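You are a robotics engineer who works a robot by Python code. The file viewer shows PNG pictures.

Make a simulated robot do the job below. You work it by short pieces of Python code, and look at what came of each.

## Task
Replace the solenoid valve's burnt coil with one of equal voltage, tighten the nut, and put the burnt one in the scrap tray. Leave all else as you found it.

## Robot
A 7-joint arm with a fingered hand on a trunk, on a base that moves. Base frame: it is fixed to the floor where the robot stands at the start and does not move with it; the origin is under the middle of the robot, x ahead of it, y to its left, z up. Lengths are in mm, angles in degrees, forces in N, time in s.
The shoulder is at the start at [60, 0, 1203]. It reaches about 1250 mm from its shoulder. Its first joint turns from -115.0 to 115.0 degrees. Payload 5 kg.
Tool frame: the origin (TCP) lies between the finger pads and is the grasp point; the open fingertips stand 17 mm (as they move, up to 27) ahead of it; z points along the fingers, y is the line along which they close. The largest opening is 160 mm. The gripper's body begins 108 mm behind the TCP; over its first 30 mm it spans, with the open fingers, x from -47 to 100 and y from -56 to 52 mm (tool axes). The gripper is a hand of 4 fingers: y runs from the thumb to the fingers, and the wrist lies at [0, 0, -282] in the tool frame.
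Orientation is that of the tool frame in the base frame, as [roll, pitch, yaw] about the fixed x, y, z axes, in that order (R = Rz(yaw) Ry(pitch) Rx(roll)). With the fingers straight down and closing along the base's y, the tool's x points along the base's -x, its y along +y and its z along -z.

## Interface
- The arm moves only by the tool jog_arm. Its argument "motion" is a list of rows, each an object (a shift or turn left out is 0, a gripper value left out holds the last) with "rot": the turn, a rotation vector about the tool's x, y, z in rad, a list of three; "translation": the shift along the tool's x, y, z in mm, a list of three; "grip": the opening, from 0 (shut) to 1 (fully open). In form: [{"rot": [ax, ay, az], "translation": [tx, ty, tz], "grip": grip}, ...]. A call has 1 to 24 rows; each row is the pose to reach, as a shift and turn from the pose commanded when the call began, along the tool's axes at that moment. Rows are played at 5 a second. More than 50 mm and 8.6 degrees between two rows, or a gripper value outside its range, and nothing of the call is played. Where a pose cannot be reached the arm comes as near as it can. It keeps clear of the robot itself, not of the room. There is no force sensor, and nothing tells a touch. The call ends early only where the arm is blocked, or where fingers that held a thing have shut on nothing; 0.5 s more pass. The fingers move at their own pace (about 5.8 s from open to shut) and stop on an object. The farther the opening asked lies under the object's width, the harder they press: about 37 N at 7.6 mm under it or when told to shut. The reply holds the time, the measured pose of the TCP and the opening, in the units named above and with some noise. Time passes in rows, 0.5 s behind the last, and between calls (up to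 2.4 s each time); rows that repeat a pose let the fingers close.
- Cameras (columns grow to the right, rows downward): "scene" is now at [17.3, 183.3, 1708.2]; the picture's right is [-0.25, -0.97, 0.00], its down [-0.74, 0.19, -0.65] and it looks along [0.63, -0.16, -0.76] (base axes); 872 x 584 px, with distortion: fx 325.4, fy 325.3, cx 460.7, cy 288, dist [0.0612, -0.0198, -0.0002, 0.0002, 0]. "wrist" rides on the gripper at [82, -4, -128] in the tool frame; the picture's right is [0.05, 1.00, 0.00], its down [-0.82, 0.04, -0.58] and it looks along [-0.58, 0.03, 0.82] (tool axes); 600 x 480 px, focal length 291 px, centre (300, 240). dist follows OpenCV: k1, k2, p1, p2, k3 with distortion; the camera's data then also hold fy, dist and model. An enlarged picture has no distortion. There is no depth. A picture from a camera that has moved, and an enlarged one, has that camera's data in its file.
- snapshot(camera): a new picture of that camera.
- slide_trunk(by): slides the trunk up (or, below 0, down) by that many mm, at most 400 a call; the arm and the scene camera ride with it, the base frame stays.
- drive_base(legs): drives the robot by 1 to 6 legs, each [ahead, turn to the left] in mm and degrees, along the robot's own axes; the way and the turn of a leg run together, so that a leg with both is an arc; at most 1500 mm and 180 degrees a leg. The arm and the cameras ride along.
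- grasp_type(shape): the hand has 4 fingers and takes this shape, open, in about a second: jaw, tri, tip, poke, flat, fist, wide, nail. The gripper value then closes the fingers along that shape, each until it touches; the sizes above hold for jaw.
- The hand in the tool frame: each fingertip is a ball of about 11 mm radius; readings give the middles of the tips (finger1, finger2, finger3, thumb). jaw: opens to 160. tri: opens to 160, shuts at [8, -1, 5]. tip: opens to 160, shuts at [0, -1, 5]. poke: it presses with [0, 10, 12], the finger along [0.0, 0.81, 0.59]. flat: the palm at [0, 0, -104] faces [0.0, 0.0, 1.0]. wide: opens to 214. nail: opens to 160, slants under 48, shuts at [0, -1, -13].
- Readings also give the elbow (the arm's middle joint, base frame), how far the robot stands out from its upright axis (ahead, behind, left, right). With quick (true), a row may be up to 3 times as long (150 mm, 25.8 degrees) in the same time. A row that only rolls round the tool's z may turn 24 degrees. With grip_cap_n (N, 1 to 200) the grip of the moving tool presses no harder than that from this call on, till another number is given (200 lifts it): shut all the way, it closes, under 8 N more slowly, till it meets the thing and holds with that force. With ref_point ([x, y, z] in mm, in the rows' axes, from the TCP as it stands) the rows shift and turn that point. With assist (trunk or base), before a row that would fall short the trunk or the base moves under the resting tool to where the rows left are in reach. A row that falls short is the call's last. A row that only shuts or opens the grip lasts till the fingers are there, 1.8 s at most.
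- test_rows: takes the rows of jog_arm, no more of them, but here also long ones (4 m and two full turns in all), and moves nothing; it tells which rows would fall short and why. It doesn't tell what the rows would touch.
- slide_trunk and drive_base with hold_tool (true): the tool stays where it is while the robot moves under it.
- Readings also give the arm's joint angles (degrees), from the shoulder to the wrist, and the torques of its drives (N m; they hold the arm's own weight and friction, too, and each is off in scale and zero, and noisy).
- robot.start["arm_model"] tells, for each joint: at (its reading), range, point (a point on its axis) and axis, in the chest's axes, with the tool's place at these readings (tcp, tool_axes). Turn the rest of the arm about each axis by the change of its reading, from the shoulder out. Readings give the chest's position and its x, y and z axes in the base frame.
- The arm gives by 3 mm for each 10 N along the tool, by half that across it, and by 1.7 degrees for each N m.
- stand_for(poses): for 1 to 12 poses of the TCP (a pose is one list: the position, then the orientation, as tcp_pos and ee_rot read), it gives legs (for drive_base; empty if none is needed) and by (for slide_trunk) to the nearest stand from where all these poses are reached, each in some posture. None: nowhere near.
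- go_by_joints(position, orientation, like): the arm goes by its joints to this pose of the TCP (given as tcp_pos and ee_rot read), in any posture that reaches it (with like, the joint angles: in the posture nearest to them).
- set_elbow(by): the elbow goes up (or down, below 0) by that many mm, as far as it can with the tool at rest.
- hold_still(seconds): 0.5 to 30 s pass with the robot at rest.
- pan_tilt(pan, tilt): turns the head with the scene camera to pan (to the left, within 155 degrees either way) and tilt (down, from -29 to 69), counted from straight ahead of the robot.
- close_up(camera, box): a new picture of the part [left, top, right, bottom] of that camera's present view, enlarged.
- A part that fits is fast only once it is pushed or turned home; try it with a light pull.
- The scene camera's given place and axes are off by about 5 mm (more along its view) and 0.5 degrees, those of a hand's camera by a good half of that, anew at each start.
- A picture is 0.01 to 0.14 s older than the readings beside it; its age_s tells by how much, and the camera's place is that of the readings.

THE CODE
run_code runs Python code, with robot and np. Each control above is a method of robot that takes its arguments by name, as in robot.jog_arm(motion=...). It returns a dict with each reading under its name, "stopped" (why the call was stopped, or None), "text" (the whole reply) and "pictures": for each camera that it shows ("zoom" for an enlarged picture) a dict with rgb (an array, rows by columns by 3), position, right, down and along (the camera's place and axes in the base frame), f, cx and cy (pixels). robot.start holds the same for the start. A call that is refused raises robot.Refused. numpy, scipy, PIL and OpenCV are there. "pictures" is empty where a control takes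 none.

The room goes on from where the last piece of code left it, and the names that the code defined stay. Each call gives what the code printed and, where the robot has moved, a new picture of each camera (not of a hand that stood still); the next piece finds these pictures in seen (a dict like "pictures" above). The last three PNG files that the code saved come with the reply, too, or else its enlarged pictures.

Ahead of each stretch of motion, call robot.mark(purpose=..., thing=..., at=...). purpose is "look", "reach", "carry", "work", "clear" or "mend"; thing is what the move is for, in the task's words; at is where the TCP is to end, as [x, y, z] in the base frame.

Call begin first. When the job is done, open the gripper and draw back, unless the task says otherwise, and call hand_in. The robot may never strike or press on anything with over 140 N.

Request:
begin()

```text
The code runs in /workdir/runs/start0.
time: 0.0
tcp_pos: [578.2, 328.8, 1072.4]
ee_rot: [180.0, 0.0, 180.0]
width: 160.1
shape: jaw
fingertips: [[29.4, 89.6, 6.7], [-0.2, 89.2, 7.8], [-30.4, 89.5, 7.5], [0.3, -91.5, 4.4]]
joint angles: [-12.5, 26.7, 25.0, 108.3, -14.8, 48.1, -44.9]
joint torques: [-1.19, -47.62, 3.55, -10.72, 0.32, -0.08, 0.21]
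elbow: [306.1, 76.3, 1631.8]
trunk travel left (down, up): [-558.0, 432.0]
robot x, y, heading: [0.8, 1.5, 0.1]
stands out: [647.0, 310.0, 432.0, 350.0]
chest position: [0.5, 0.9, 1202.9]
chest axes: [[1.0, 0.0, -0.0001], [0.0, 1.0, -0.0002], [0.0001, 0.0002, 1.0]]
head pan, tilt: [-14.6, 49.4]
at 0 s; pictures: scene, wrist
```

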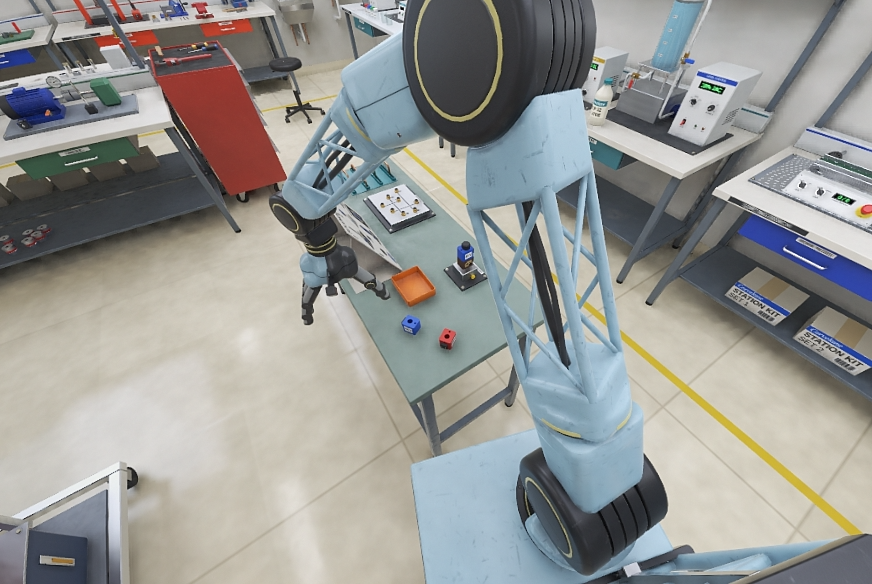

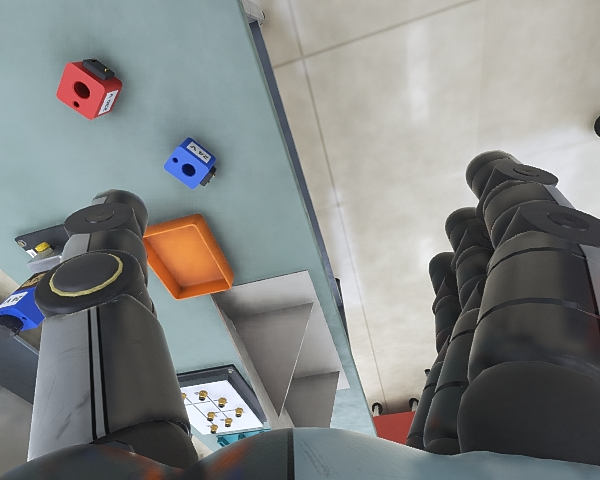

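```python
import numpy as np, cv2
from PIL import Image
print(robot.start.keys())
print(robot.start['arm_model'])
for k,v in robot.start['pictures'].items():
    print(k,{a:b for a,b in v.items() if a!='rgb'})
z1=robot.close_up(camera='scene',box=[425,225,515,300])['pictures']['zoom']
z2=robot.close_up(camera='scene',box=[380,255,490,365])['pictures']['zoom']
z3=robot.close_up(camera='scene',box=[320,150,560,410])['pictures']['zoom']
for i,z in enumerate([z1,z2,z3]):
    Image.fromarray(z['rgb']).save(f'z{i}.png'); print({a:b for a,b in z.items() if a!='rgb'}, z['rgb'].shape)
```

```text
dict_keys(['stopped', 'text', 'time', 'tcp_pos', 'ee_rot', 'width', 'shape', 'fingertips', 'joint angles', 'joint torques', 'elbow', 'trunk travel left (down, up)', 'robot x, y, heading', 'stands out', 'chest position', 'chest axes', 'head pan, tilt', 'pictures', 'arm_model'])
{'at': [-12.51, 26.69, 24.99, 108.31, -14.75, 48.15, -44.92], 'range': [[-112.0, 112.0], [-18.0, 155.0], [-147.0, 147.0], [2.0, 147.0], [-164.0, 164.0], [-115.0, 115.0], [-172.0, 172.0]], 'point': [[59.9, -0.2, -99.9], [59.9, -0.2, 0.1], [125.6, 14.3, 133.9], [308.9, 73.7, 428.6], [414.0, 163.4, 361.3], [578.8, 328.7, 152.3], [578.8, 328.7, 82.3]], 'axis': [[0.0001, 0.0002, -1.0], [-0.2166, 0.9763, 0.0002], [0.4384, 0.0971, 0.8935], [-0.5648, 0.8031, 0.1898], [0.5261, 0.5276, -0.667], [-0.7081, 0.7061, 0.0001], [0.0001, 0.0002, -1.0]], 'slides': [False, False, False, False, False, False, False], 'tcp': [578.9, 328.8, -129.4], 'tool_axes': [[-1.0, 0.0, -0.0001], [0.0, 1.0, 0.0002], [0.0001, 0.0002, -1.0]]}
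scene {'position': array([  17.3,  183.3, 1708.2]), 'right': array([-2.525e-01, -9.676e-01,  2.000e-04]), 'down': array([-0.7352,  0.1917, -0.6502]), 'along': array([ 0.6291, -0.1643, -0.7598]), 'f': 325.4, 'cx': 460.7, 'cy': 288.0, 'fy': 325.3, 'dist': array([ 0.0612, -0.0198, -0.0002,  0.0002,  0.    ]), 'model': 'radial', 'age_s': 0.116}
wrist {'position': array([ 496.9,  324.7, 1199.8]), 'right': array([-5.100e-02,  9.987e-01,  6.000e-04]), 'down': array([0.8161, 0.0414, 0.5765]), 'along': array([ 0.5757,  0.0299, -0.8172]), 'f': 290.9, 'cx': 300.0, 'cy': 240.0, 'age_s': 0.123}
{'position': array([  17.3,  183.3, 1708.2]), 'right': array([-2.525e-01, -9.676e-01,  2.000e-04]), 'down': array([-0.7352,  0.1917, -0.6502]), 'along': array([ 0.6291, -0.1643, -0.7598]), 'f': 2534.2, 'cx': 363.7, 'cy': 489.7, 'age_s': 0.116} (583, 872, 3)
{'position': array([  17.3,  183.3, 1708.2]), 'right': array([-2.525e-01, -9.676e-01,  2.000e-04]), 'down': array([-0.7352,  0.1917, -0.6502]), 'along': array([ 0.6291, -0.1643, -0.7598]), 'f': 1730.1, 'cx': 571.8, 'cy': 175.3, 'age_s': 0.116} (583, 872, 3)
{'position': array([  17.3,  183.3, 1708.2]), 'right': array([-2.525e-01, -9.676e-01,  2.000e-04]), 'down': array([-0.7352,  0.1917, -0.6502]), 'along': array([ 0.6291, -0.1643, -0.7598]), 'f': 737.1, 'cx': 481.7, 'cy': 309.3, 'age_s': 0.116} (583, 872, 3)
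at 0 s; pictures: z0.png, z1.png, z2.png
```

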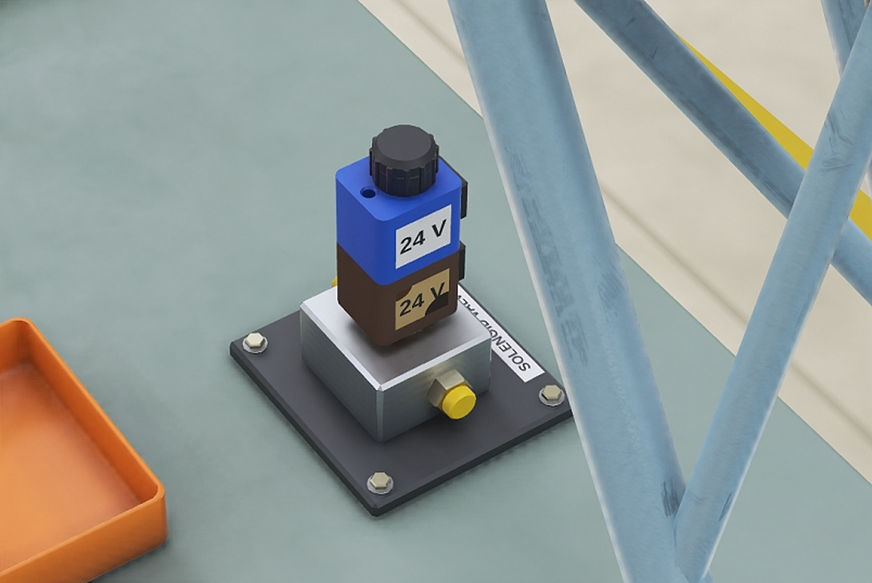

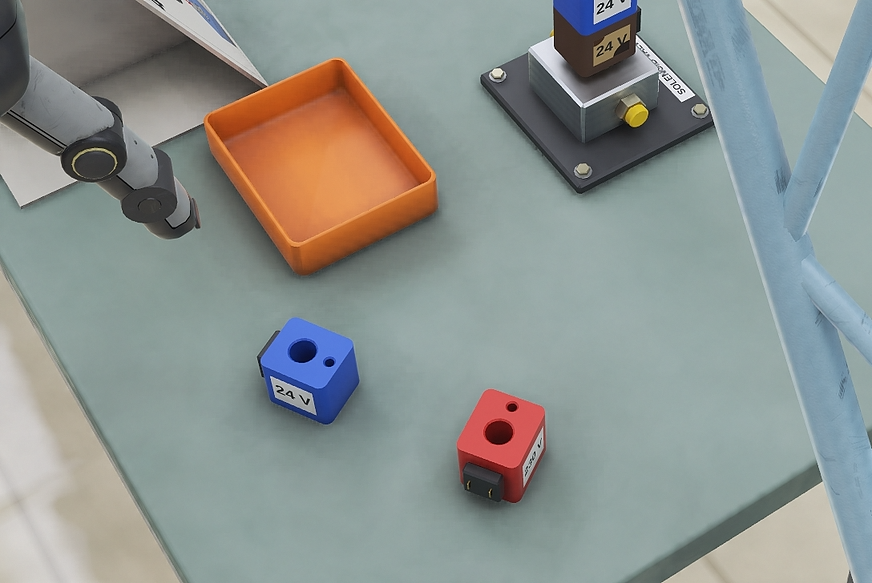

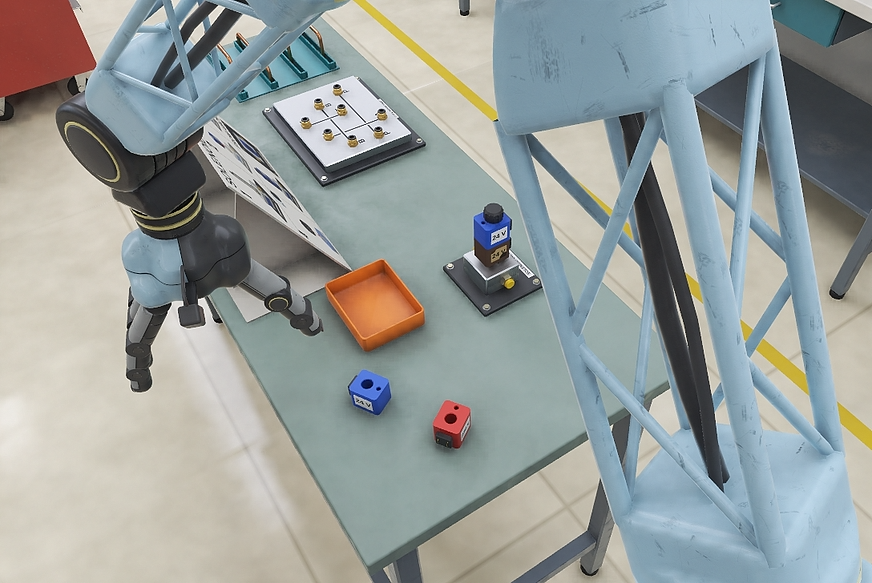

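```python
def zoom(cam,box,name):
    z=robot.close_up(camera=cam,box=box)['pictures']['zoom']
    Image.fromarray(z['rgb']).save(name+'.png'); return z
S_valve=zoom('scene',[440,235,494,295],'a')
W_blue=zoom('wrist',[150,125,230,200],'b')
W_valve=zoom('wrist',[0,215,130,345],'c')
for z in (S_valve,W_blue,W_valve): print({a:b for a,b in z.items() if a!='rgb'}, z['rgb'].shape)
```

```text
{'position': array([  17.3,  183.3, 1708.2]), 'right': array([-2.525e-01, -9.676e-01,  2.000e-04]), 'down': array([-0.7352,  0.1917, -0.6502]), 'along': array([ 0.6291, -0.1643, -0.7598]), 'f': 3166.0, 'cx': 375.0, 'cy': 515.1, 'age_s': 0.116} (583, 872, 3)
{'position': array([ 496.9,  324.7, 1199.8]), 'right': array([-5.100e-02,  9.987e-01,  6.000e-04]), 'down': array([0.8161, 0.0414, 0.5765]), 'along': array([ 0.5757,  0.0299, -0.8172]), 'f': 1862.0, 'cx': 1004.0, 'cy': 736.0, 'age_s': 0.123} (480, 600, 3)
{'position': array([ 496.9,  324.7, 1199.8]), 'right': array([-5.100e-02,  9.987e-01,  6.000e-04]), 'down': array([0.8161, 0.0414, 0.5765]), 'along': array([ 0.5757,  0.0299, -0.8172]), 'f': 1074.2, 'cx': 1107.7, 'cy': 92.3, 'age_s': 0.123} (480, 600, 3)
at 0 s; pictures: a.png, b.png, c.png
```

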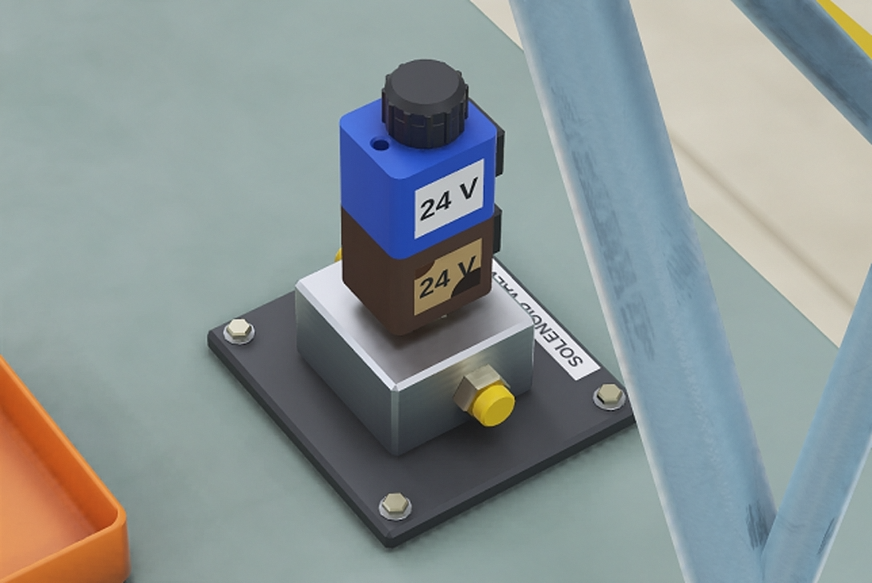

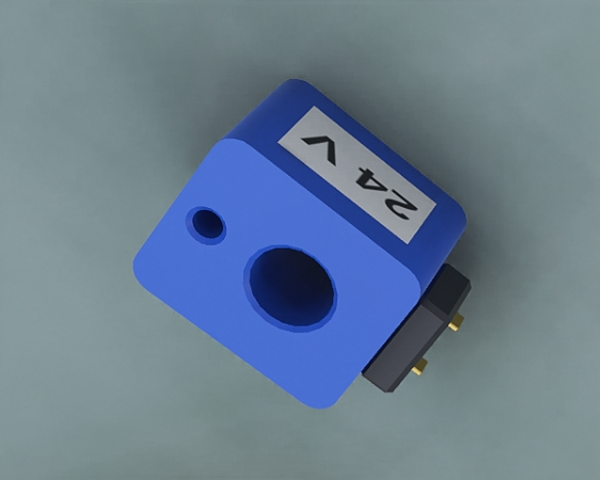

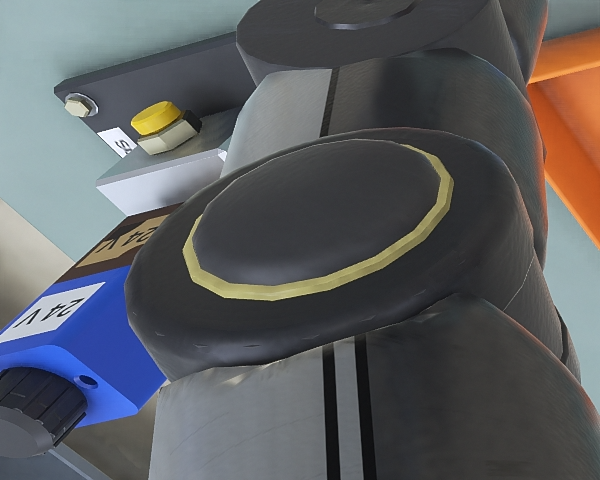

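```python
from scipy.spatial.transform import Rotation as Rot
def ray(p,uv):
    x=(uv[0]-p['cx'])/p['f']; y=(uv[1]-p['cy'])/p.get('fy',p['f'])
    if 'dist' in p:
        K=np.array([[p['f'],0,p['cx']],[0,p['fy'],p['cy']],[0,0,1]])
        x,y=cv2.undistortPoints(np.array([[uv]],float),K,np.array(p['dist']))[0,0]
    d=np.array(p['right'])*x+np.array(p['down'])*y+np.array(p['along'])
    return np.array(p['position'],float),d/np.linalg.norm(d)
def tri(*obs):
    A=np.zeros((3,3));b=np.zeros(3);rs=[ray(p,uv) for p,uv in obs]
    for o,d in rs:
        M=np.eye(3)-np.outer(d,d);A+=M;b+=M@o
    X=np.linalg.solve(A,b)
    return X.round(1),[round(float(np.linalg.norm(np.cross(X-o,d))),1) for o,d in rs]
def onz(p,uv,z):
    o,d=ray(p,uv); return o+d*(z-o[2])/d[2]
def proj(p,X):
    v=np.array(X,float)-p['position']
    x=v@p['right']/(v@p['along']); y=v@p['down']/(v@p['along'])
    if 'dist' in p:
        k=p['dist']; r2=x*x+y*y; s=1+k[0]*r2+k[1]*r2*r2
        x,y=x*s,y*s
    return np.stack([p['cx']+p['f']*x,p['cy']+p['f']*y],-1)
np.set_printoptions(precision=2,suppress=True)
print('blue bore',tri((z2,(302.5,350.5)),(W_blue,(290,288))))
print('blue hole',tri((z2,(329,362)),(W_blue,(206,225))))
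print('bolt',tri((S_valve,(609,394)),(W_valve,(77,106))))
print('top coil hole',tri((S_valve,(380,144)),(W_valve,(87,382))))
print('yellow',tri((S_valve,(496,407)),(W_valve,(152,113))))
S_blue=zoom('scene',[385,303,440,348],'a')
S_red=zoom('scene',[420,317,475,362],'b')
W_red=zoom('wrist',[45,50,135,130],'c')
```

```text
blue bore (array([646.7, 188.2, 836.3]), [2.1, 2.1])
blue hole (array([634.1, 173.9, 836.6]), [2.2, 2.2])
bolt (array([ 794.6, -112.3,  816.6]), [2.0, 2.0])
top coil hole (array([823. , -28.1, 941. ]), [2.4, 2.4])
yellow (array([784. , -63.7, 833.4]), [1.7, 1.7])
at 0 s; pictures: a.png, b.png, c.png
```

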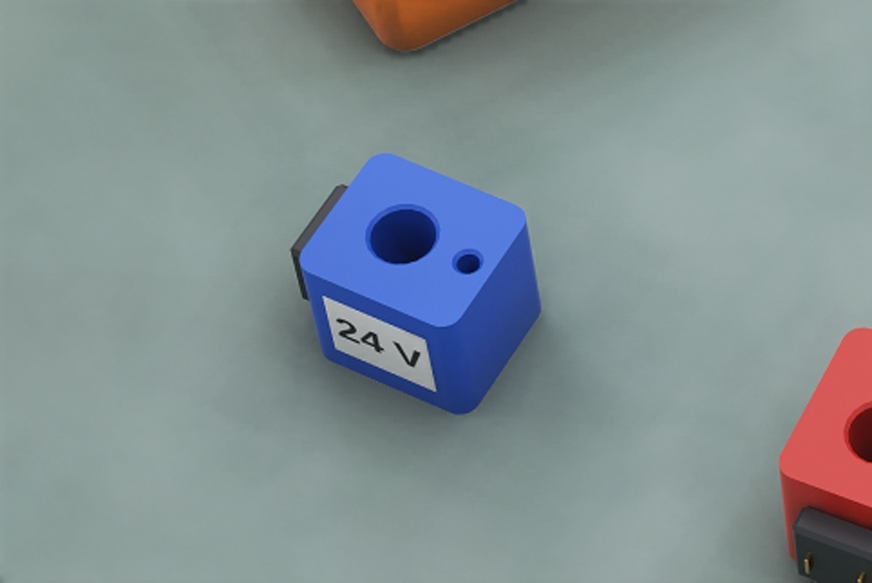

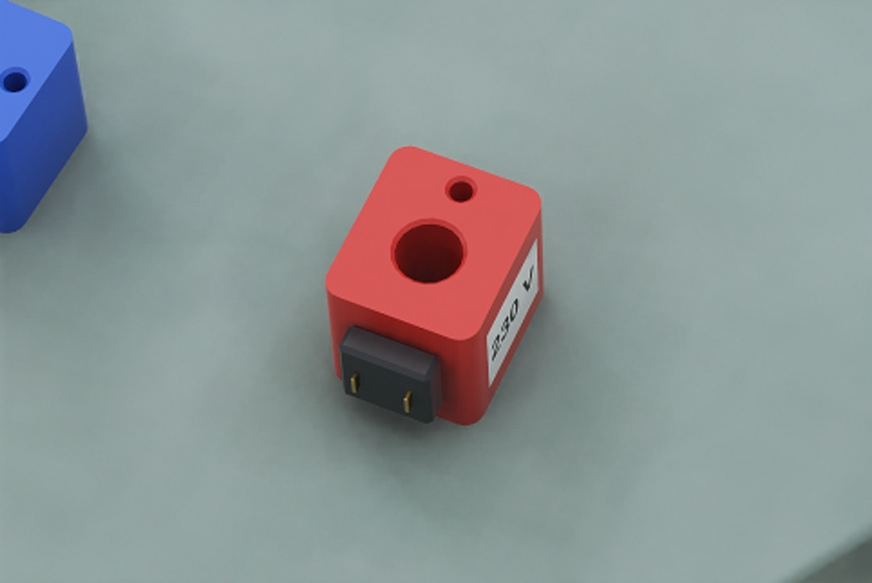

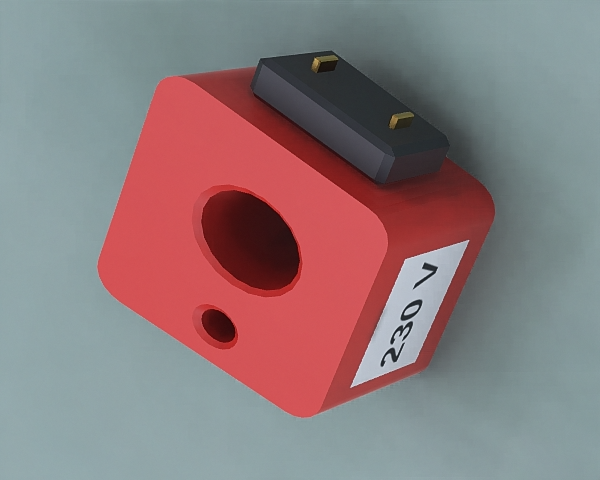

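```python
print('red bore',tri((S_red,(429,251)),(W_red,(247,240))))
print('red hole',tri((S_red,(461,189)),(W_red,(215,326))))
print('blue bore',tri((S_blue,(402.5,234)),(W_blue,(290,288))))
print('blue hole',tri((S_blue,(467.5,261.5)),(W_blue,(206,225))))
# label corners blue
for a,b in [((323,295),(408,243)),((427,338),(278,142)),((436,391),(314,106)),((334,348),(437,204))]:
    print('label',tri((S_blue,a),(W_blue,b)))
def ortho(p,c,z,half,s=8,yaw=0):
    n=int(2*half*s); u=(np.arange(n)+.5)/s-half
    U,V=np.meshgrid(u,u)
    ca,sa=np.cos(np.radians(yaw)),np.sin(np.radians(yaw))
    # picture: right = local x, up = local y
    X=np.stack([c[0]+ca*U+sa*V,c[1]+sa*U-ca*V,np.full_like(U,z)],-1)
    uv=proj(p,X).astype(np.float32)
    im=cv2.remap(p['rgb'],uv[...,0],uv[...,1],cv2.INTER_CUBIC)
    im=im.copy()
    for g in range(-int(half//10)*10,int(half)+1,10):
        q=int((g+half)*s)
        col=(255,255,0) if g==0 else (255,255,255)
        ov=im.copy(); cv2.line(ov,(q,0),(q,n),col,1); cv2.line(ov,(0,q),(n,q),col,1)
        im=cv2.addWeighted(ov,.4,im,.6,0)
    return im
a=ortho(W_blue,(646.7,188.2),836.3,40,yaw=48.6); b=ortho(S_blue,(646.7,188.2),836.3,40,yaw=48.6)
Image.fromarray(np.hstack([a,b])).save('a.png')
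Image.fromarray(np.hstack([ortho(S_valve,(828,-46),941,40),ortho(S_valve,(828,-46),812,100,s=3.2)])).save('b.png')
for n,uv in dict(b1=(238,328),b2=(395,504),b3=(609,394)).items(): print(n,onz(S_valve,uv,816.6))
for uv in [(204,118),(340,57),(438,178),(299,250)]: print('tray',onz(z2,uv,825))
```

```text
red bore (array([558.1,  85.7, 838.5]), [1.9, 1.9])
red hole (array([573.2,  74.2, 838.8]), [1.9, 1.9])
blue bore (array([646.8, 188.1, 835.9]), [2.1, 2.1])
blue hole (array([634.3, 173.7, 836.2]), [2.1, 2.1])
label (array([640.2, 210.2, 826.1]), [1.9, 1.9])
label (array([620.4, 187.2, 826.7]), [1.7, 1.7])
label (array([620.2, 187.5, 803.3]), [1.9, 1.9])
label (array([640.2, 210.4, 802.3]), [2.0, 2.0])
b1 [862.04  17.98 816.6 ]
b2 [758.91 -18.07 816.6 ]
b3 [ 792.   -111.69  816.6 ]
tray [863.2  225.23 825.  ]
tray [897.83 124.32 825.  ]
tray [768.92  79.79 825.  ]
tray [731.53 179.43 825.  ]
at 0 s; pictures: a.png, b.png
```

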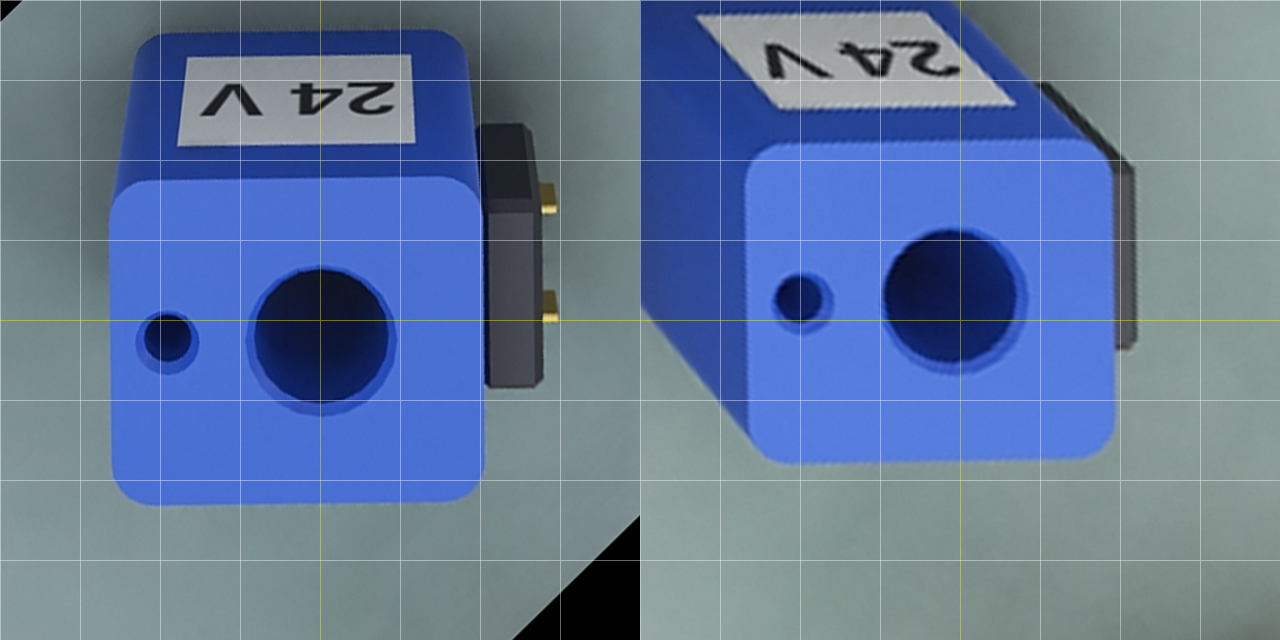

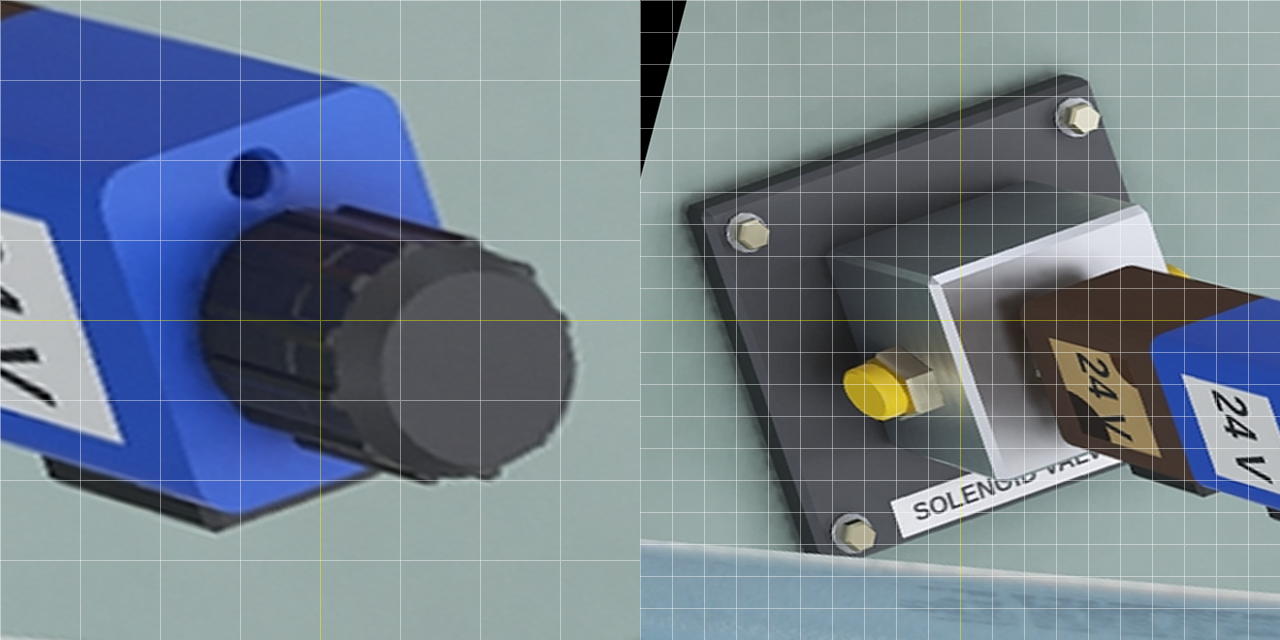

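```python
W0=robot.start['pictures']['wrist']; S0=robot.start['pictures']['scene']
print('sign base corner',tri((z2,(21,207)),(W0,(308,270.5))))
for uv in [(368,567),(668,380),(225,330),(500,180),(352,270),(247,321)]: print('table',uv,onz(z3,uv,793))
Wsign=zoom('wrist',[140,200,380,440],'a')
Ssign=zoom('scene',[320,180,440,310],'b')
Wpanel=zoom('wrist',[170,355,280,450],'c')

def Rdown(yaw): return Rot.from_euler('xyz',[180,0,yaw],degrees=True)
class C: pass
C.p=np.array([578.5,328.8,1072.8]); C.yaw=180.0; C.g=1.0
def rows_for(way):
    R0=Rdown(C.yaw); rows=[]
    for p,yaw,g in way:
        r={'translation':[float(v) for v in R0.inv().apply(np.array(p,float)-C.p)],'rot':[0.,0.,float(-np.radians(yaw-C.yaw))]}
        if g is not None: r['grip']=float(g)
        rows.append(r)
    return rows
way=[(C.p+(np.array([827,-46,1040])-C.p)*t,180-240*t,None) for t in np.linspace(0,1,9)[1:]]
print(robot.test_rows(motion=rows_for(way))['text'])
```

```text
sign base corner (array([853.1, 358.9, 786.3]), [3.3, 3.3])
table (368, 567) [398.36 231.49 793.  ]
table (668, 380) [ 568.08 -251.38  793.  ]
table (225, 330) [836.36 392.72 793.  ]
table (500, 180) [1082.82 -131.27  793.  ]
table (352, 270) [916.8  177.92 793.  ]
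table (247, 321) [846.52 357.78 793.  ]
every row is in reach
fingertips at the last pose, as now bent (base frame): [[764.0, -117.0, 1034.0], [749.0, -91.0, 1034.0], [734.0, -65.0, 1034.0], [907.0, 0.0, 1037.0]]
at 0 s; pictures: scene, wrist, a.png, b.png, c.png
```

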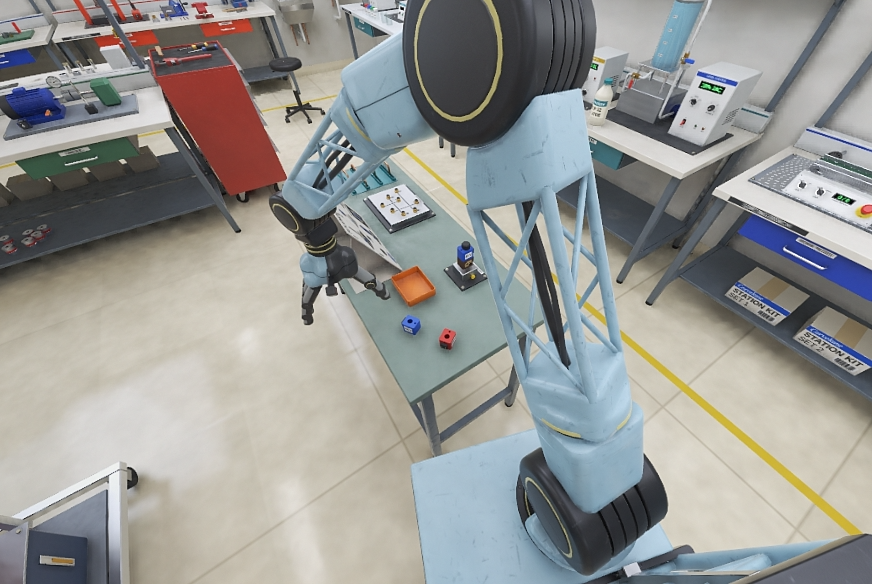

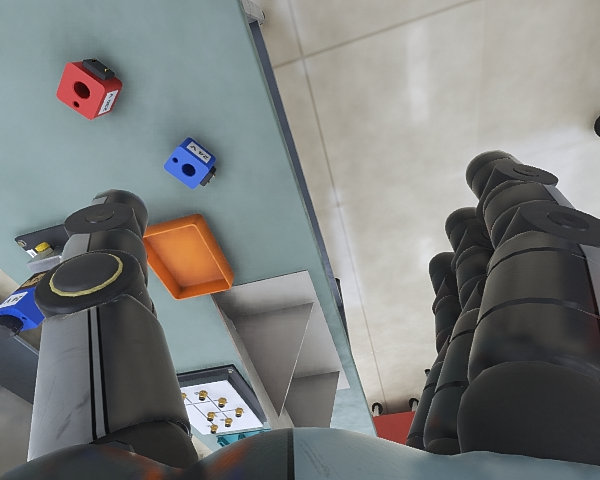

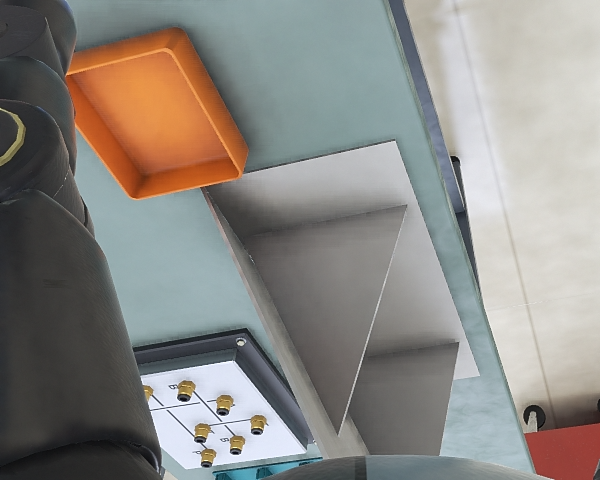

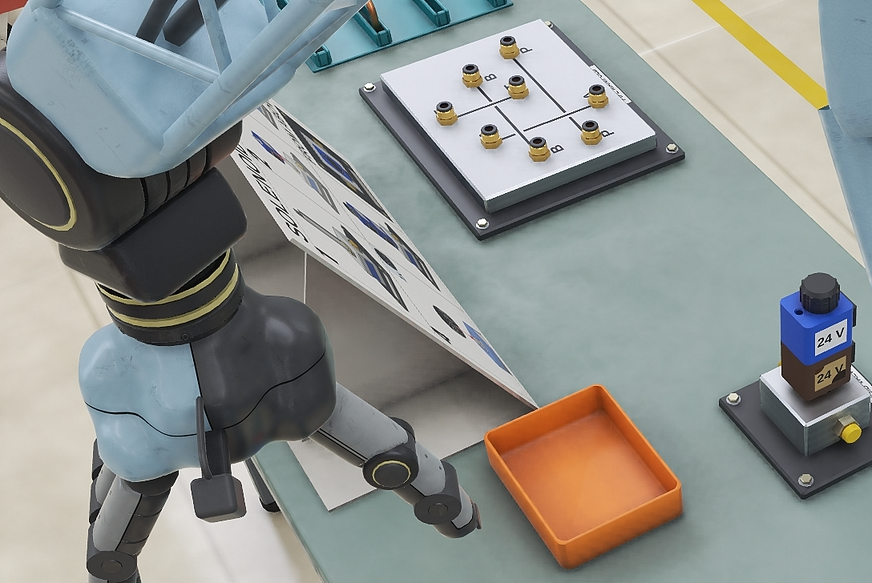

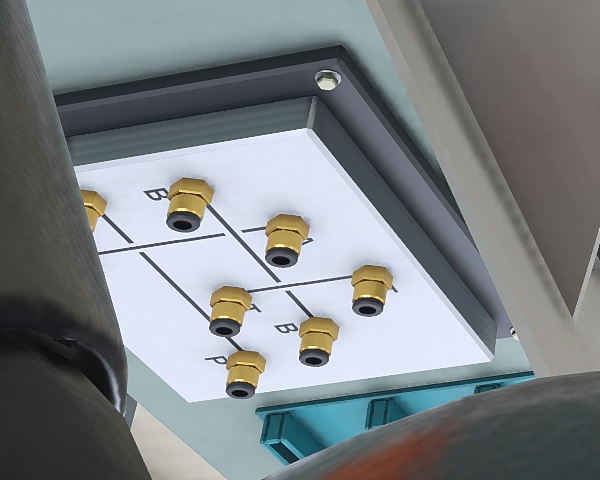

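```python
ex=np.array([np.cos(np.radians(19.3)),np.sin(np.radians(19.3)),0]); ey=np.array([-ex[1],ex[0],0]); ez=np.array([0,0,1.])
P0=onz(Ssign,(537,407),793)
o,d=ray(Ssign,(291,239)); P1=o+d*((P0-o)@ex)/(d@ex)
print(P0,P1,np.linalg.norm(P1-P0))
up=(P1-P0)/np.linalg.norm(P1-P0)
tiles=[robot.close_up(camera='scene',box=b)['pictures']['zoom'] for b in ([325,195,385,240],[345,225,410,272])]
def rect(ps,P0,e1,e2,L1,L2,s=2.5):
    U,V=np.meshgrid(np.arange(int(L1*s))/s,np.arange(int(L2*s))/s)
    X=P0+U[...,None]*e1+V[...,None]*e2
    out=np.zeros(U.shape+(3,),np.uint8)
    for p in ps:
        uv=proj(p,X).astype(np.float32); h,w=p['rgb'].shape[:2]
        m=(uv[...,0]>1)&(uv[...,0]<w-2)&(uv[...,1]>1)&(uv[...,1]<h-2)
        out[m]=cv2.remap(p['rgb'],uv[...,0],uv[...,1],cv2.INTER_CUBIC)[m]
    return out
L=np.linalg.norm(P1-P0)
Image.fromarray(rect(tiles,P1-10*ex+10*up,ex,-up,460,L+20)).save('a.png')
Image.fromarray(tiles[0]['rgb']).save('b.png');Image.fromarray(tiles[1]['rgb']).save('c.png')
```

```text
[915.72 178.94 793.  ] [ 865.77  321.58 1049.36] 297.5931492527324
at 0 s; pictures: a.png, b.png, c.png
```

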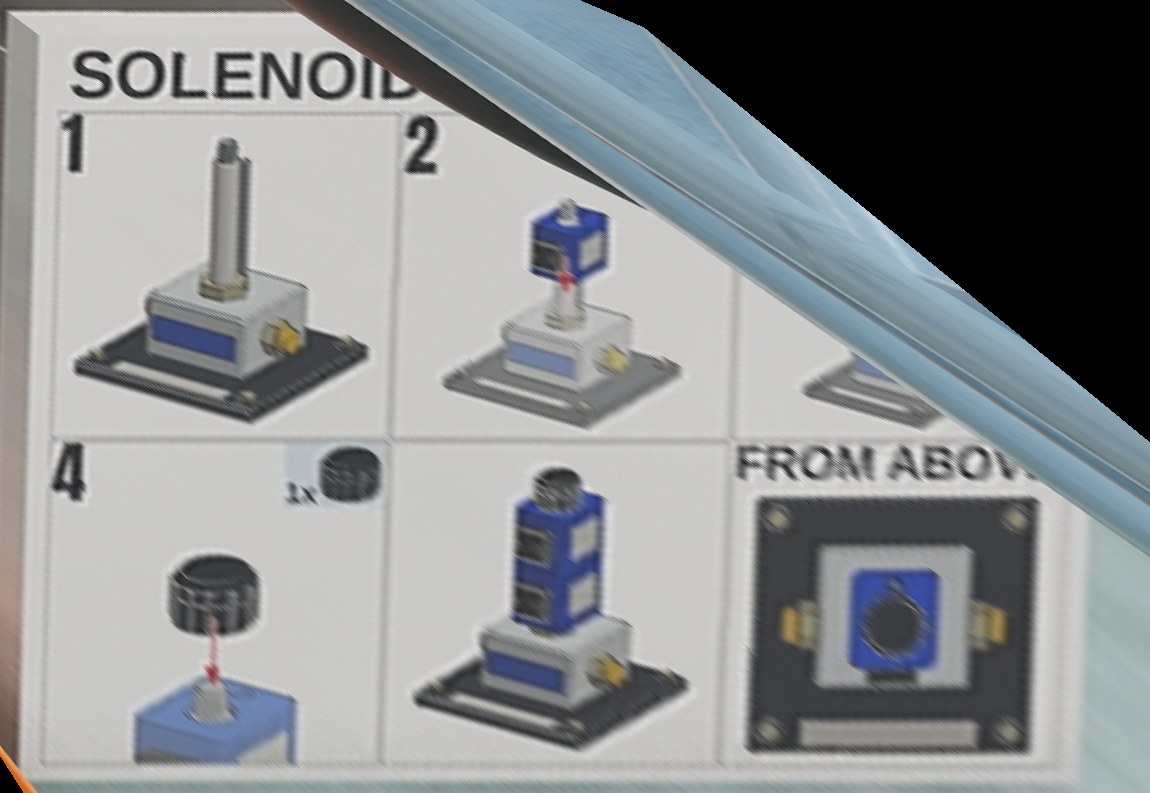

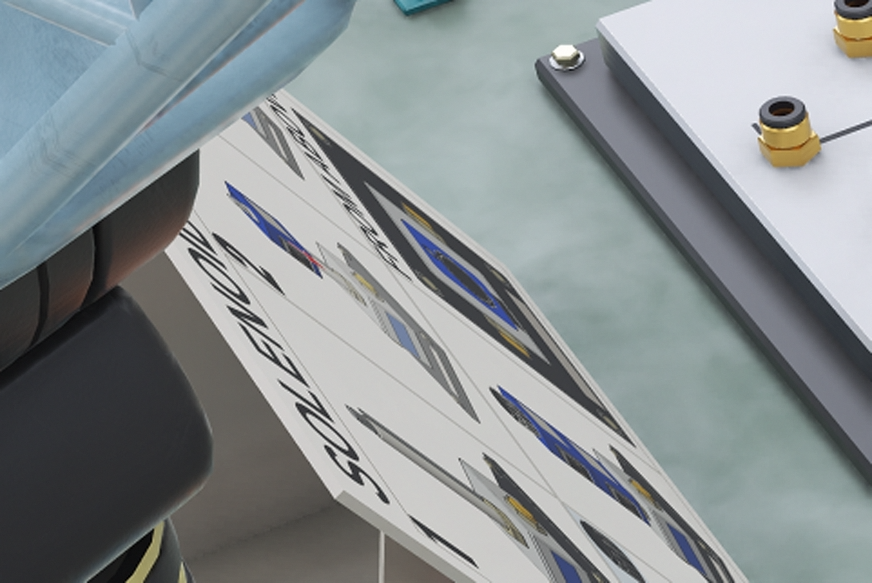

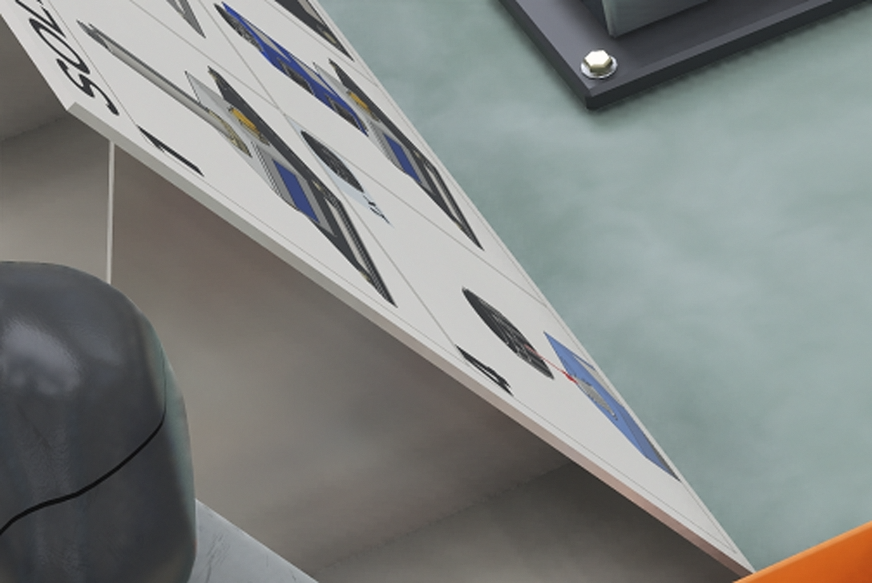

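```python
LOG=[]
def show(r):
    print('stopped',r['stopped'],'| t',r['time'],'| tcp',r['tcp_pos'],r['ee_rot'],'| w',r['width'])
    print(' tips',r['fingertips']); print(' q',r['joint angles'],'tau',r['joint torques'],'elbow',r['elbow'],'chest',r['chest position'])
def play(way,**kw):
    r=robot.jog_arm(motion=rows_for(way),**kw)
    C.p=np.array(way[-1][0],float); C.yaw=float(way[-1][1])
    gs=[w[2] for w in way if w[2] is not None]
    if gs: C.g=gs[-1]
    LOG.append((C.p.copy(),C.yaw,r)); print('cmd',C.p,round(C.yaw,1)); show(r)
    if r['stopped']: print(r['text'])
    return r
def seg(p0,y0,p1,y1,g=None,step=40,turn=20,n=None,ease=True):
    p0=np.array(p0,float);p1=np.array(p1,float)
    k=1.25 if ease else 1
    if n is None: n=max(1,int(np.ceil(k*max(np.linalg.norm(p1-p0)/step,abs(y1-y0)/turn))))
    t=np.arange(1,n+1)/n
    if ease: t=0.5*t+0.5*(3*t**2-2*t**3)
    return [(p0+(p1-p0)*s,y0+(y1-y0)*s,g) for s in t]
robot.mark(purpose='reach',thing='nut',at=[827,-46,968])
r=robot.grasp_type(shape='tip'); show(r)
r=play(seg(C.p,C.yaw,[805,-15,1055],60,g=0.42,step=48))
```

```text
stopped None | t 0.9 | tcp [578.3, 328.8, 1072.4] [180.0, 0.0, 180.0] | w 160.1
 tips [[30.3, 117.7, -8.8], [-0.2, 89.2, 7.8], [-29.5, 117.5, -8.9], [-0.1, -93.1, 4.1]]
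 q [-12.5, 26.7, 25.0, 108.3, -14.7, 48.1, -44.9] tau [-1.43, -46.48, 3.73, -10.68, 0.32, -0.13, 0.2] elbow [306.1, 76.3, 1631.8] chest [0.5, 0.9, 1202.9]
Traceback (most recent call last):
  File "code7", line 23, in <module>
    r=play(seg(C.p,C.yaw,[805,-15,1055],60,g=0.42,step=48))
  File "code7", line 7, in play
    r=robot.jog_arm(motion=rows_for(way),**kw)
Refused: row 2 steps farther than a row can; nothing moved
at 1 s; pictures: scene, wrist
```

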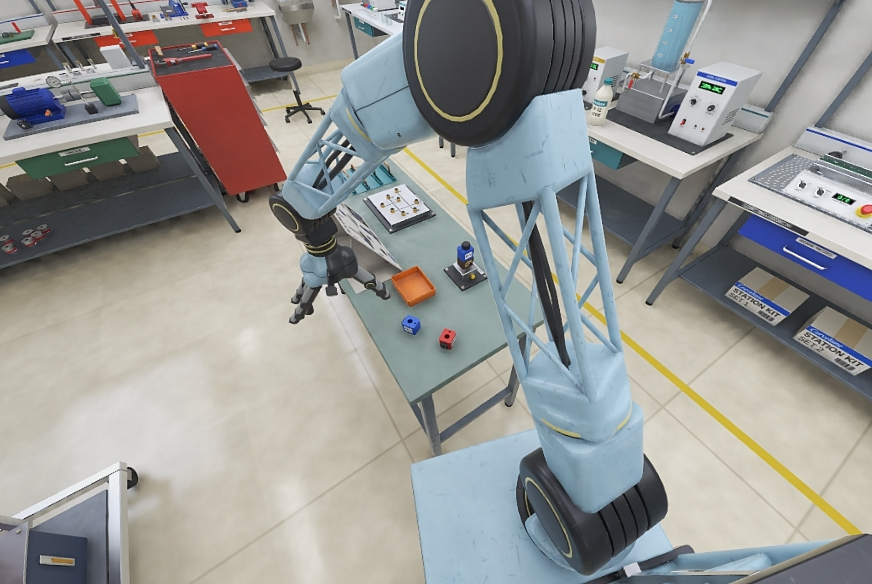

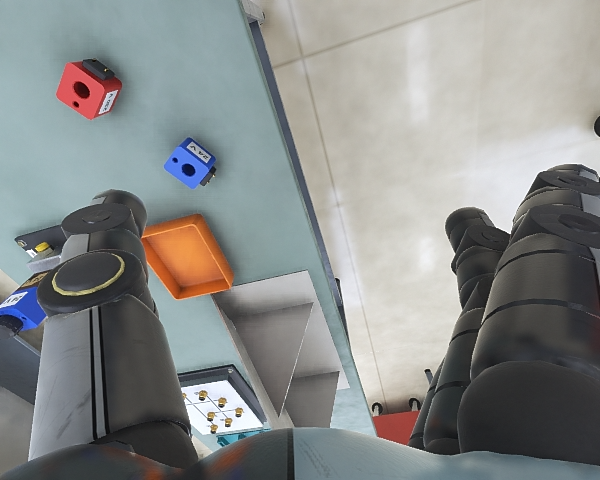

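```python
def seg(p0,y0,p1,y1,g=None,step=45,turn=8.4,n=None,ease=True):
    p0=np.array(p0,float);p1=np.array(p1,float)
    k=1.25 if ease else 1
    if n is None: n=max(1,int(np.ceil(k*max(np.linalg.norm(p1-p0)/step,abs(y1-y0)/turn))))
    t=np.arange(1,n+1)/n
    if ease: t=0.5*t+0.5*(3*t**2-2*t**3)
    return [(p0+(p1-p0)*s,y0+(y1-y0)*s,g) for s in t]
r=play(seg(C.p,C.yaw,[805,-15,1055],60,g=0.42))
W1=r['pictures']['wrist']; R1=r
def zoom_at(cam,X,half,name=None,base=None):
    p=base or robot.snapshot(camera=cam)['pictures'][cam]
    u,v=proj(p,X); h,w=p['rgb'].shape[:2]; hw=half*w/h
    u=min(max(u,hw),w-hw); v=min(max(v,half),h-half)
    z=robot.close_up(camera=cam,box=[int(round(u-hw)),int(round(v-half)),int(round(u+hw)),int(round(v+half))])['pictures']['zoom']
    if name: Image.fromarray(z['rgb']).save(name+'.png')
    return z
W1a=zoom_at('wrist',[827,-46,945],48,'a',W1)
W1b=zoom_at('wrist',[827,-46,850],90,'b',W1)
```

```text
cmd [ 805.  -15. 1055.] 60.0
stopped None | t 5.0 | tcp [807.1, -15.0, 1056.6] [-179.8, 0.0, 60.0] | w 66.6
 tips [[29.7, 125.0, -14.7], [-1.2, 43.7, 6.5], [-29.4, 124.7, -14.3], [0.1, -45.9, 4.3]]
 q [-3.3, 38.7, -6.7, 86.4, 5.2, 55.4, 25.1] tau [-1.38, -62.1, -2.71, -11.79, 0.25, -0.27, 0.13] elbow [403.7, 14.0, 1566.2] chest [0.5, 0.6, 1202.9]
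Traceback (most recent call last):
  File "code8", line 10, in <module>
    W1=r['pictures']['wrist']; R1=r
       ~~~~~~~~~~~~~^^^^^^^^^
KeyError: 'wrist'
at 5 s; pictures: scene, wrist
```

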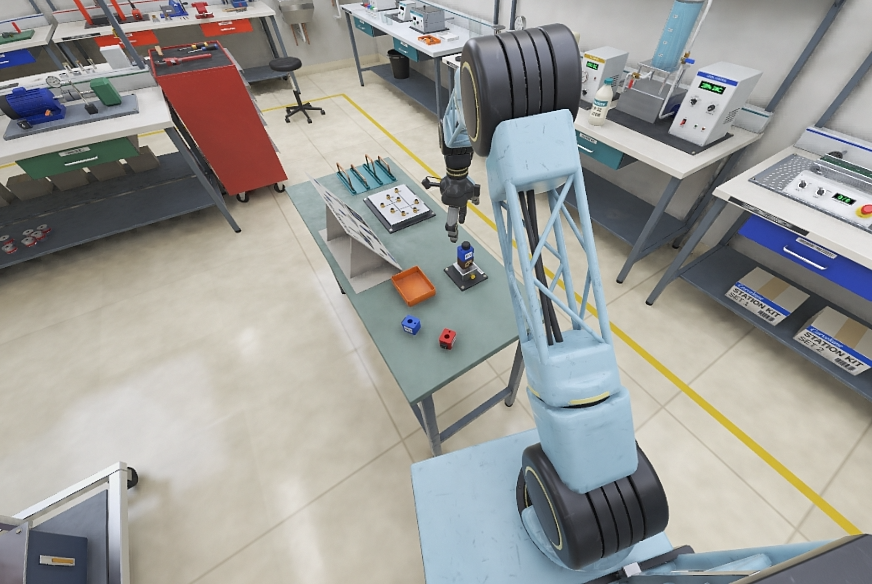

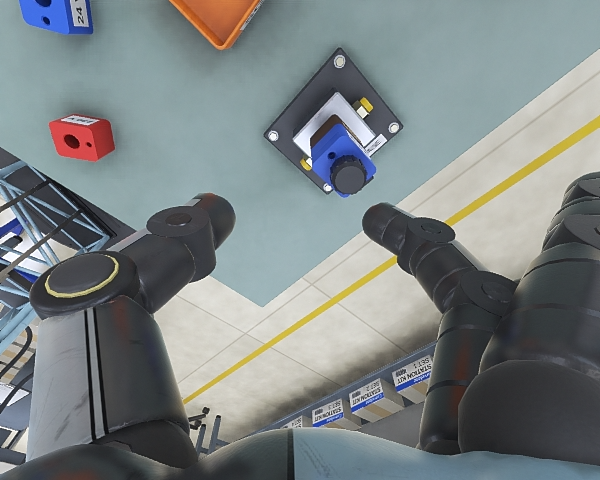

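```python
def snap(cam='wrist'):
    r=robot.snapshot(camera=cam); return r['pictures'][cam],r
def zoom_at(cam,X,half,name=None,base=None):
    p=base or robot.snapshot(camera=cam)['pictures'][cam]
    u,v=proj(p,X); h,w=p['rgb'].shape[:2]; hw=half*w/h
    u=min(max(u,hw),w-hw); v=min(max(v,half),h-half)
    z=robot.close_up(camera=cam,box=[int(round(u-hw)),int(round(v-half)),int(round(u+hw)),int(round(v+half))])['pictures']['zoom']
    if name: Image.fromarray(z['rgb']).save(name+'.png')
    return z
def info(p): return {a:b for a,b in p.items() if a!='rgb'}
np.set_printoptions(precision=4,suppress=True)
print(info(seen['wrist']))
W1,R1=snap(); print(R1['text']); print(info(W1))
W1a=zoom_at('wrist',[827,-46,935],42,'a',W1)
W1b=zoom_at('wrist',[827,-46,840],85,'b',W1)
W1c=zoom('wrist',[10,0,160,170],'c')
print(info(W1a),info(W1b))
```

```text
{'position': array([ 842.8,   57.2, 1183.6]), 'right': array([ 0.8905, -0.4549, -0.0016]), 'down': array([-0.3706, -0.7275,  0.5772]), 'along': array([-0.2638, -0.5135, -0.8166]), 'f': 290.9, 'cx': 300.0, 'cy': 240.0, 'age_s': 0.122}
taken
{'position': array([ 842.8,   57.2, 1183.6]), 'right': array([ 0.8905, -0.4549, -0.0016]), 'down': array([-0.3706, -0.7275,  0.5772]), 'along': array([-0.2638, -0.5135, -0.8166]), 'f': 290.9, 'cx': 300.0, 'cy': 240.0, 'age_s': 0.122}
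{'position': array([ 842.8,   57.2, 1183.6]), 'right': array([ 0.8905, -0.4549, -0.0016]), 'down': array([-0.3706, -0.7275,  0.5772]), 'along': array([-0.2638, -0.5135, -0.8166]), 'f': 1662.5, 'cx': 85.7, 'cy': 640.0, 'age_s': 0.122} {'position': array([ 842.8,   57.2, 1183.6]), 'right': array([ 0.8905, -0.4549, -0.0016]), 'down': array([-0.3706, -0.7275,  0.5772]), 'along': array([-0.2638, -0.5135, -0.8166]), 'f': 821.5, 'cx': 218.1, 'cy': 525.2, 'age_s': 0.122}
at 5 s; pictures: a.png, b.png, c.png
```

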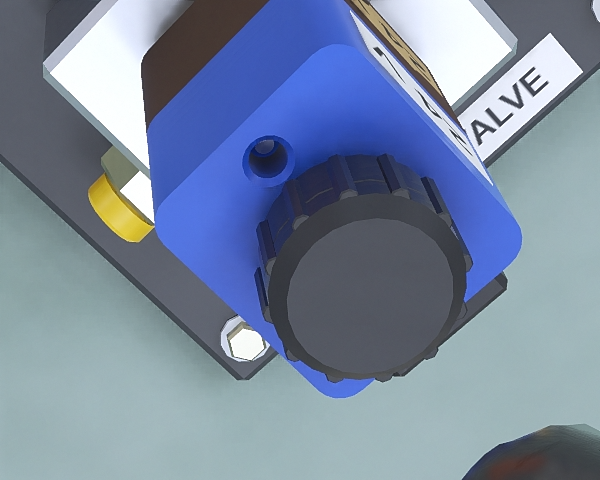

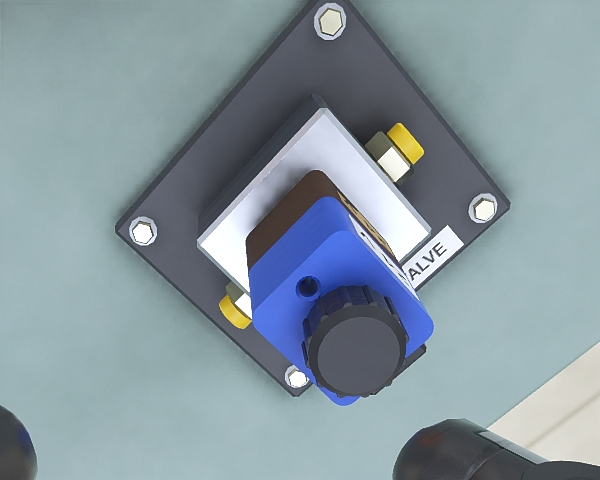

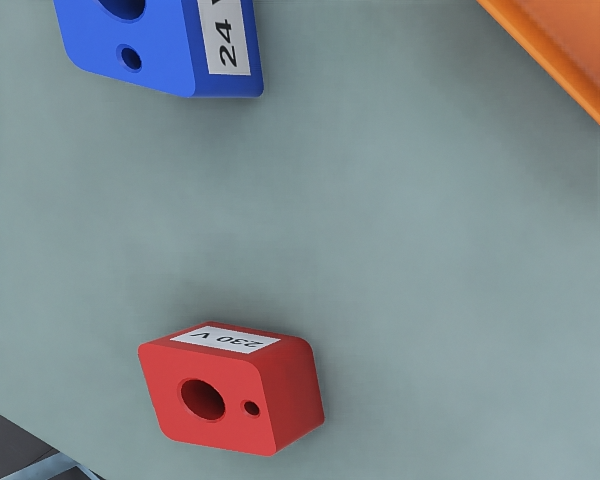

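```python
np.set_printoptions(precision=2,suppress=True)
print('nut top',tri((W1a,(370,295)),(S_valve,(424,81))))
print('hole',tri((W1a,(269,161)),(S_valve,(380,144)),(W_valve,(87,382))),tri((W1a,(269,161)),(W_valve,(87,382))))
print('red',tri((W1c,(202,399)),(W_red,(247,240))))
R1=LOG[-1][2]
r=play(seg(C.p,C.yaw,[825,-46,1005],-76,g=0.36)); R2=r
W2,_=snap()
W2a=zoom_at('wrist',[827,-46,945],55,'a',W2)
W2b=zoom_at('wrist',[827,-46,850],100,'b',W2)
```

```text
nut top (array([834.2, -49.1, 954.3]), [1.3, 1.3])
hole (array([827.2, -30.7, 937.8]), [1.1, 3.2, 2.4]) (array([828. , -30.8, 940.1]), [0.4, 0.4])
red (array([559.3,  87.2, 842.1]), [0.8, 0.8])
cmd [ 825.  -46. 1005.] -76.0
stopped None | t 9.8 | tcp [825.9, -44.3, 1006.8] [-180.0, 0.1, -76.3] | w 57.3
 tips [[29.7, 125.0, -14.7], [0.0, 38.1, 5.9], [-29.4, 124.7, -14.3], [-0.3, -41.6, 3.8]]
 q [-19.3, 49.2, -36.8, 83.9, 32.5, 57.8, 140.8] tau [-1.13, -62.51, -10.32, -10.18, 0.16, 0.12, 0.15] elbow [445.5, 109.1, 1502.4] chest [0.6, 0.8, 1202.9]
at 10 s; pictures: scene, wrist, a.png, b.png
```

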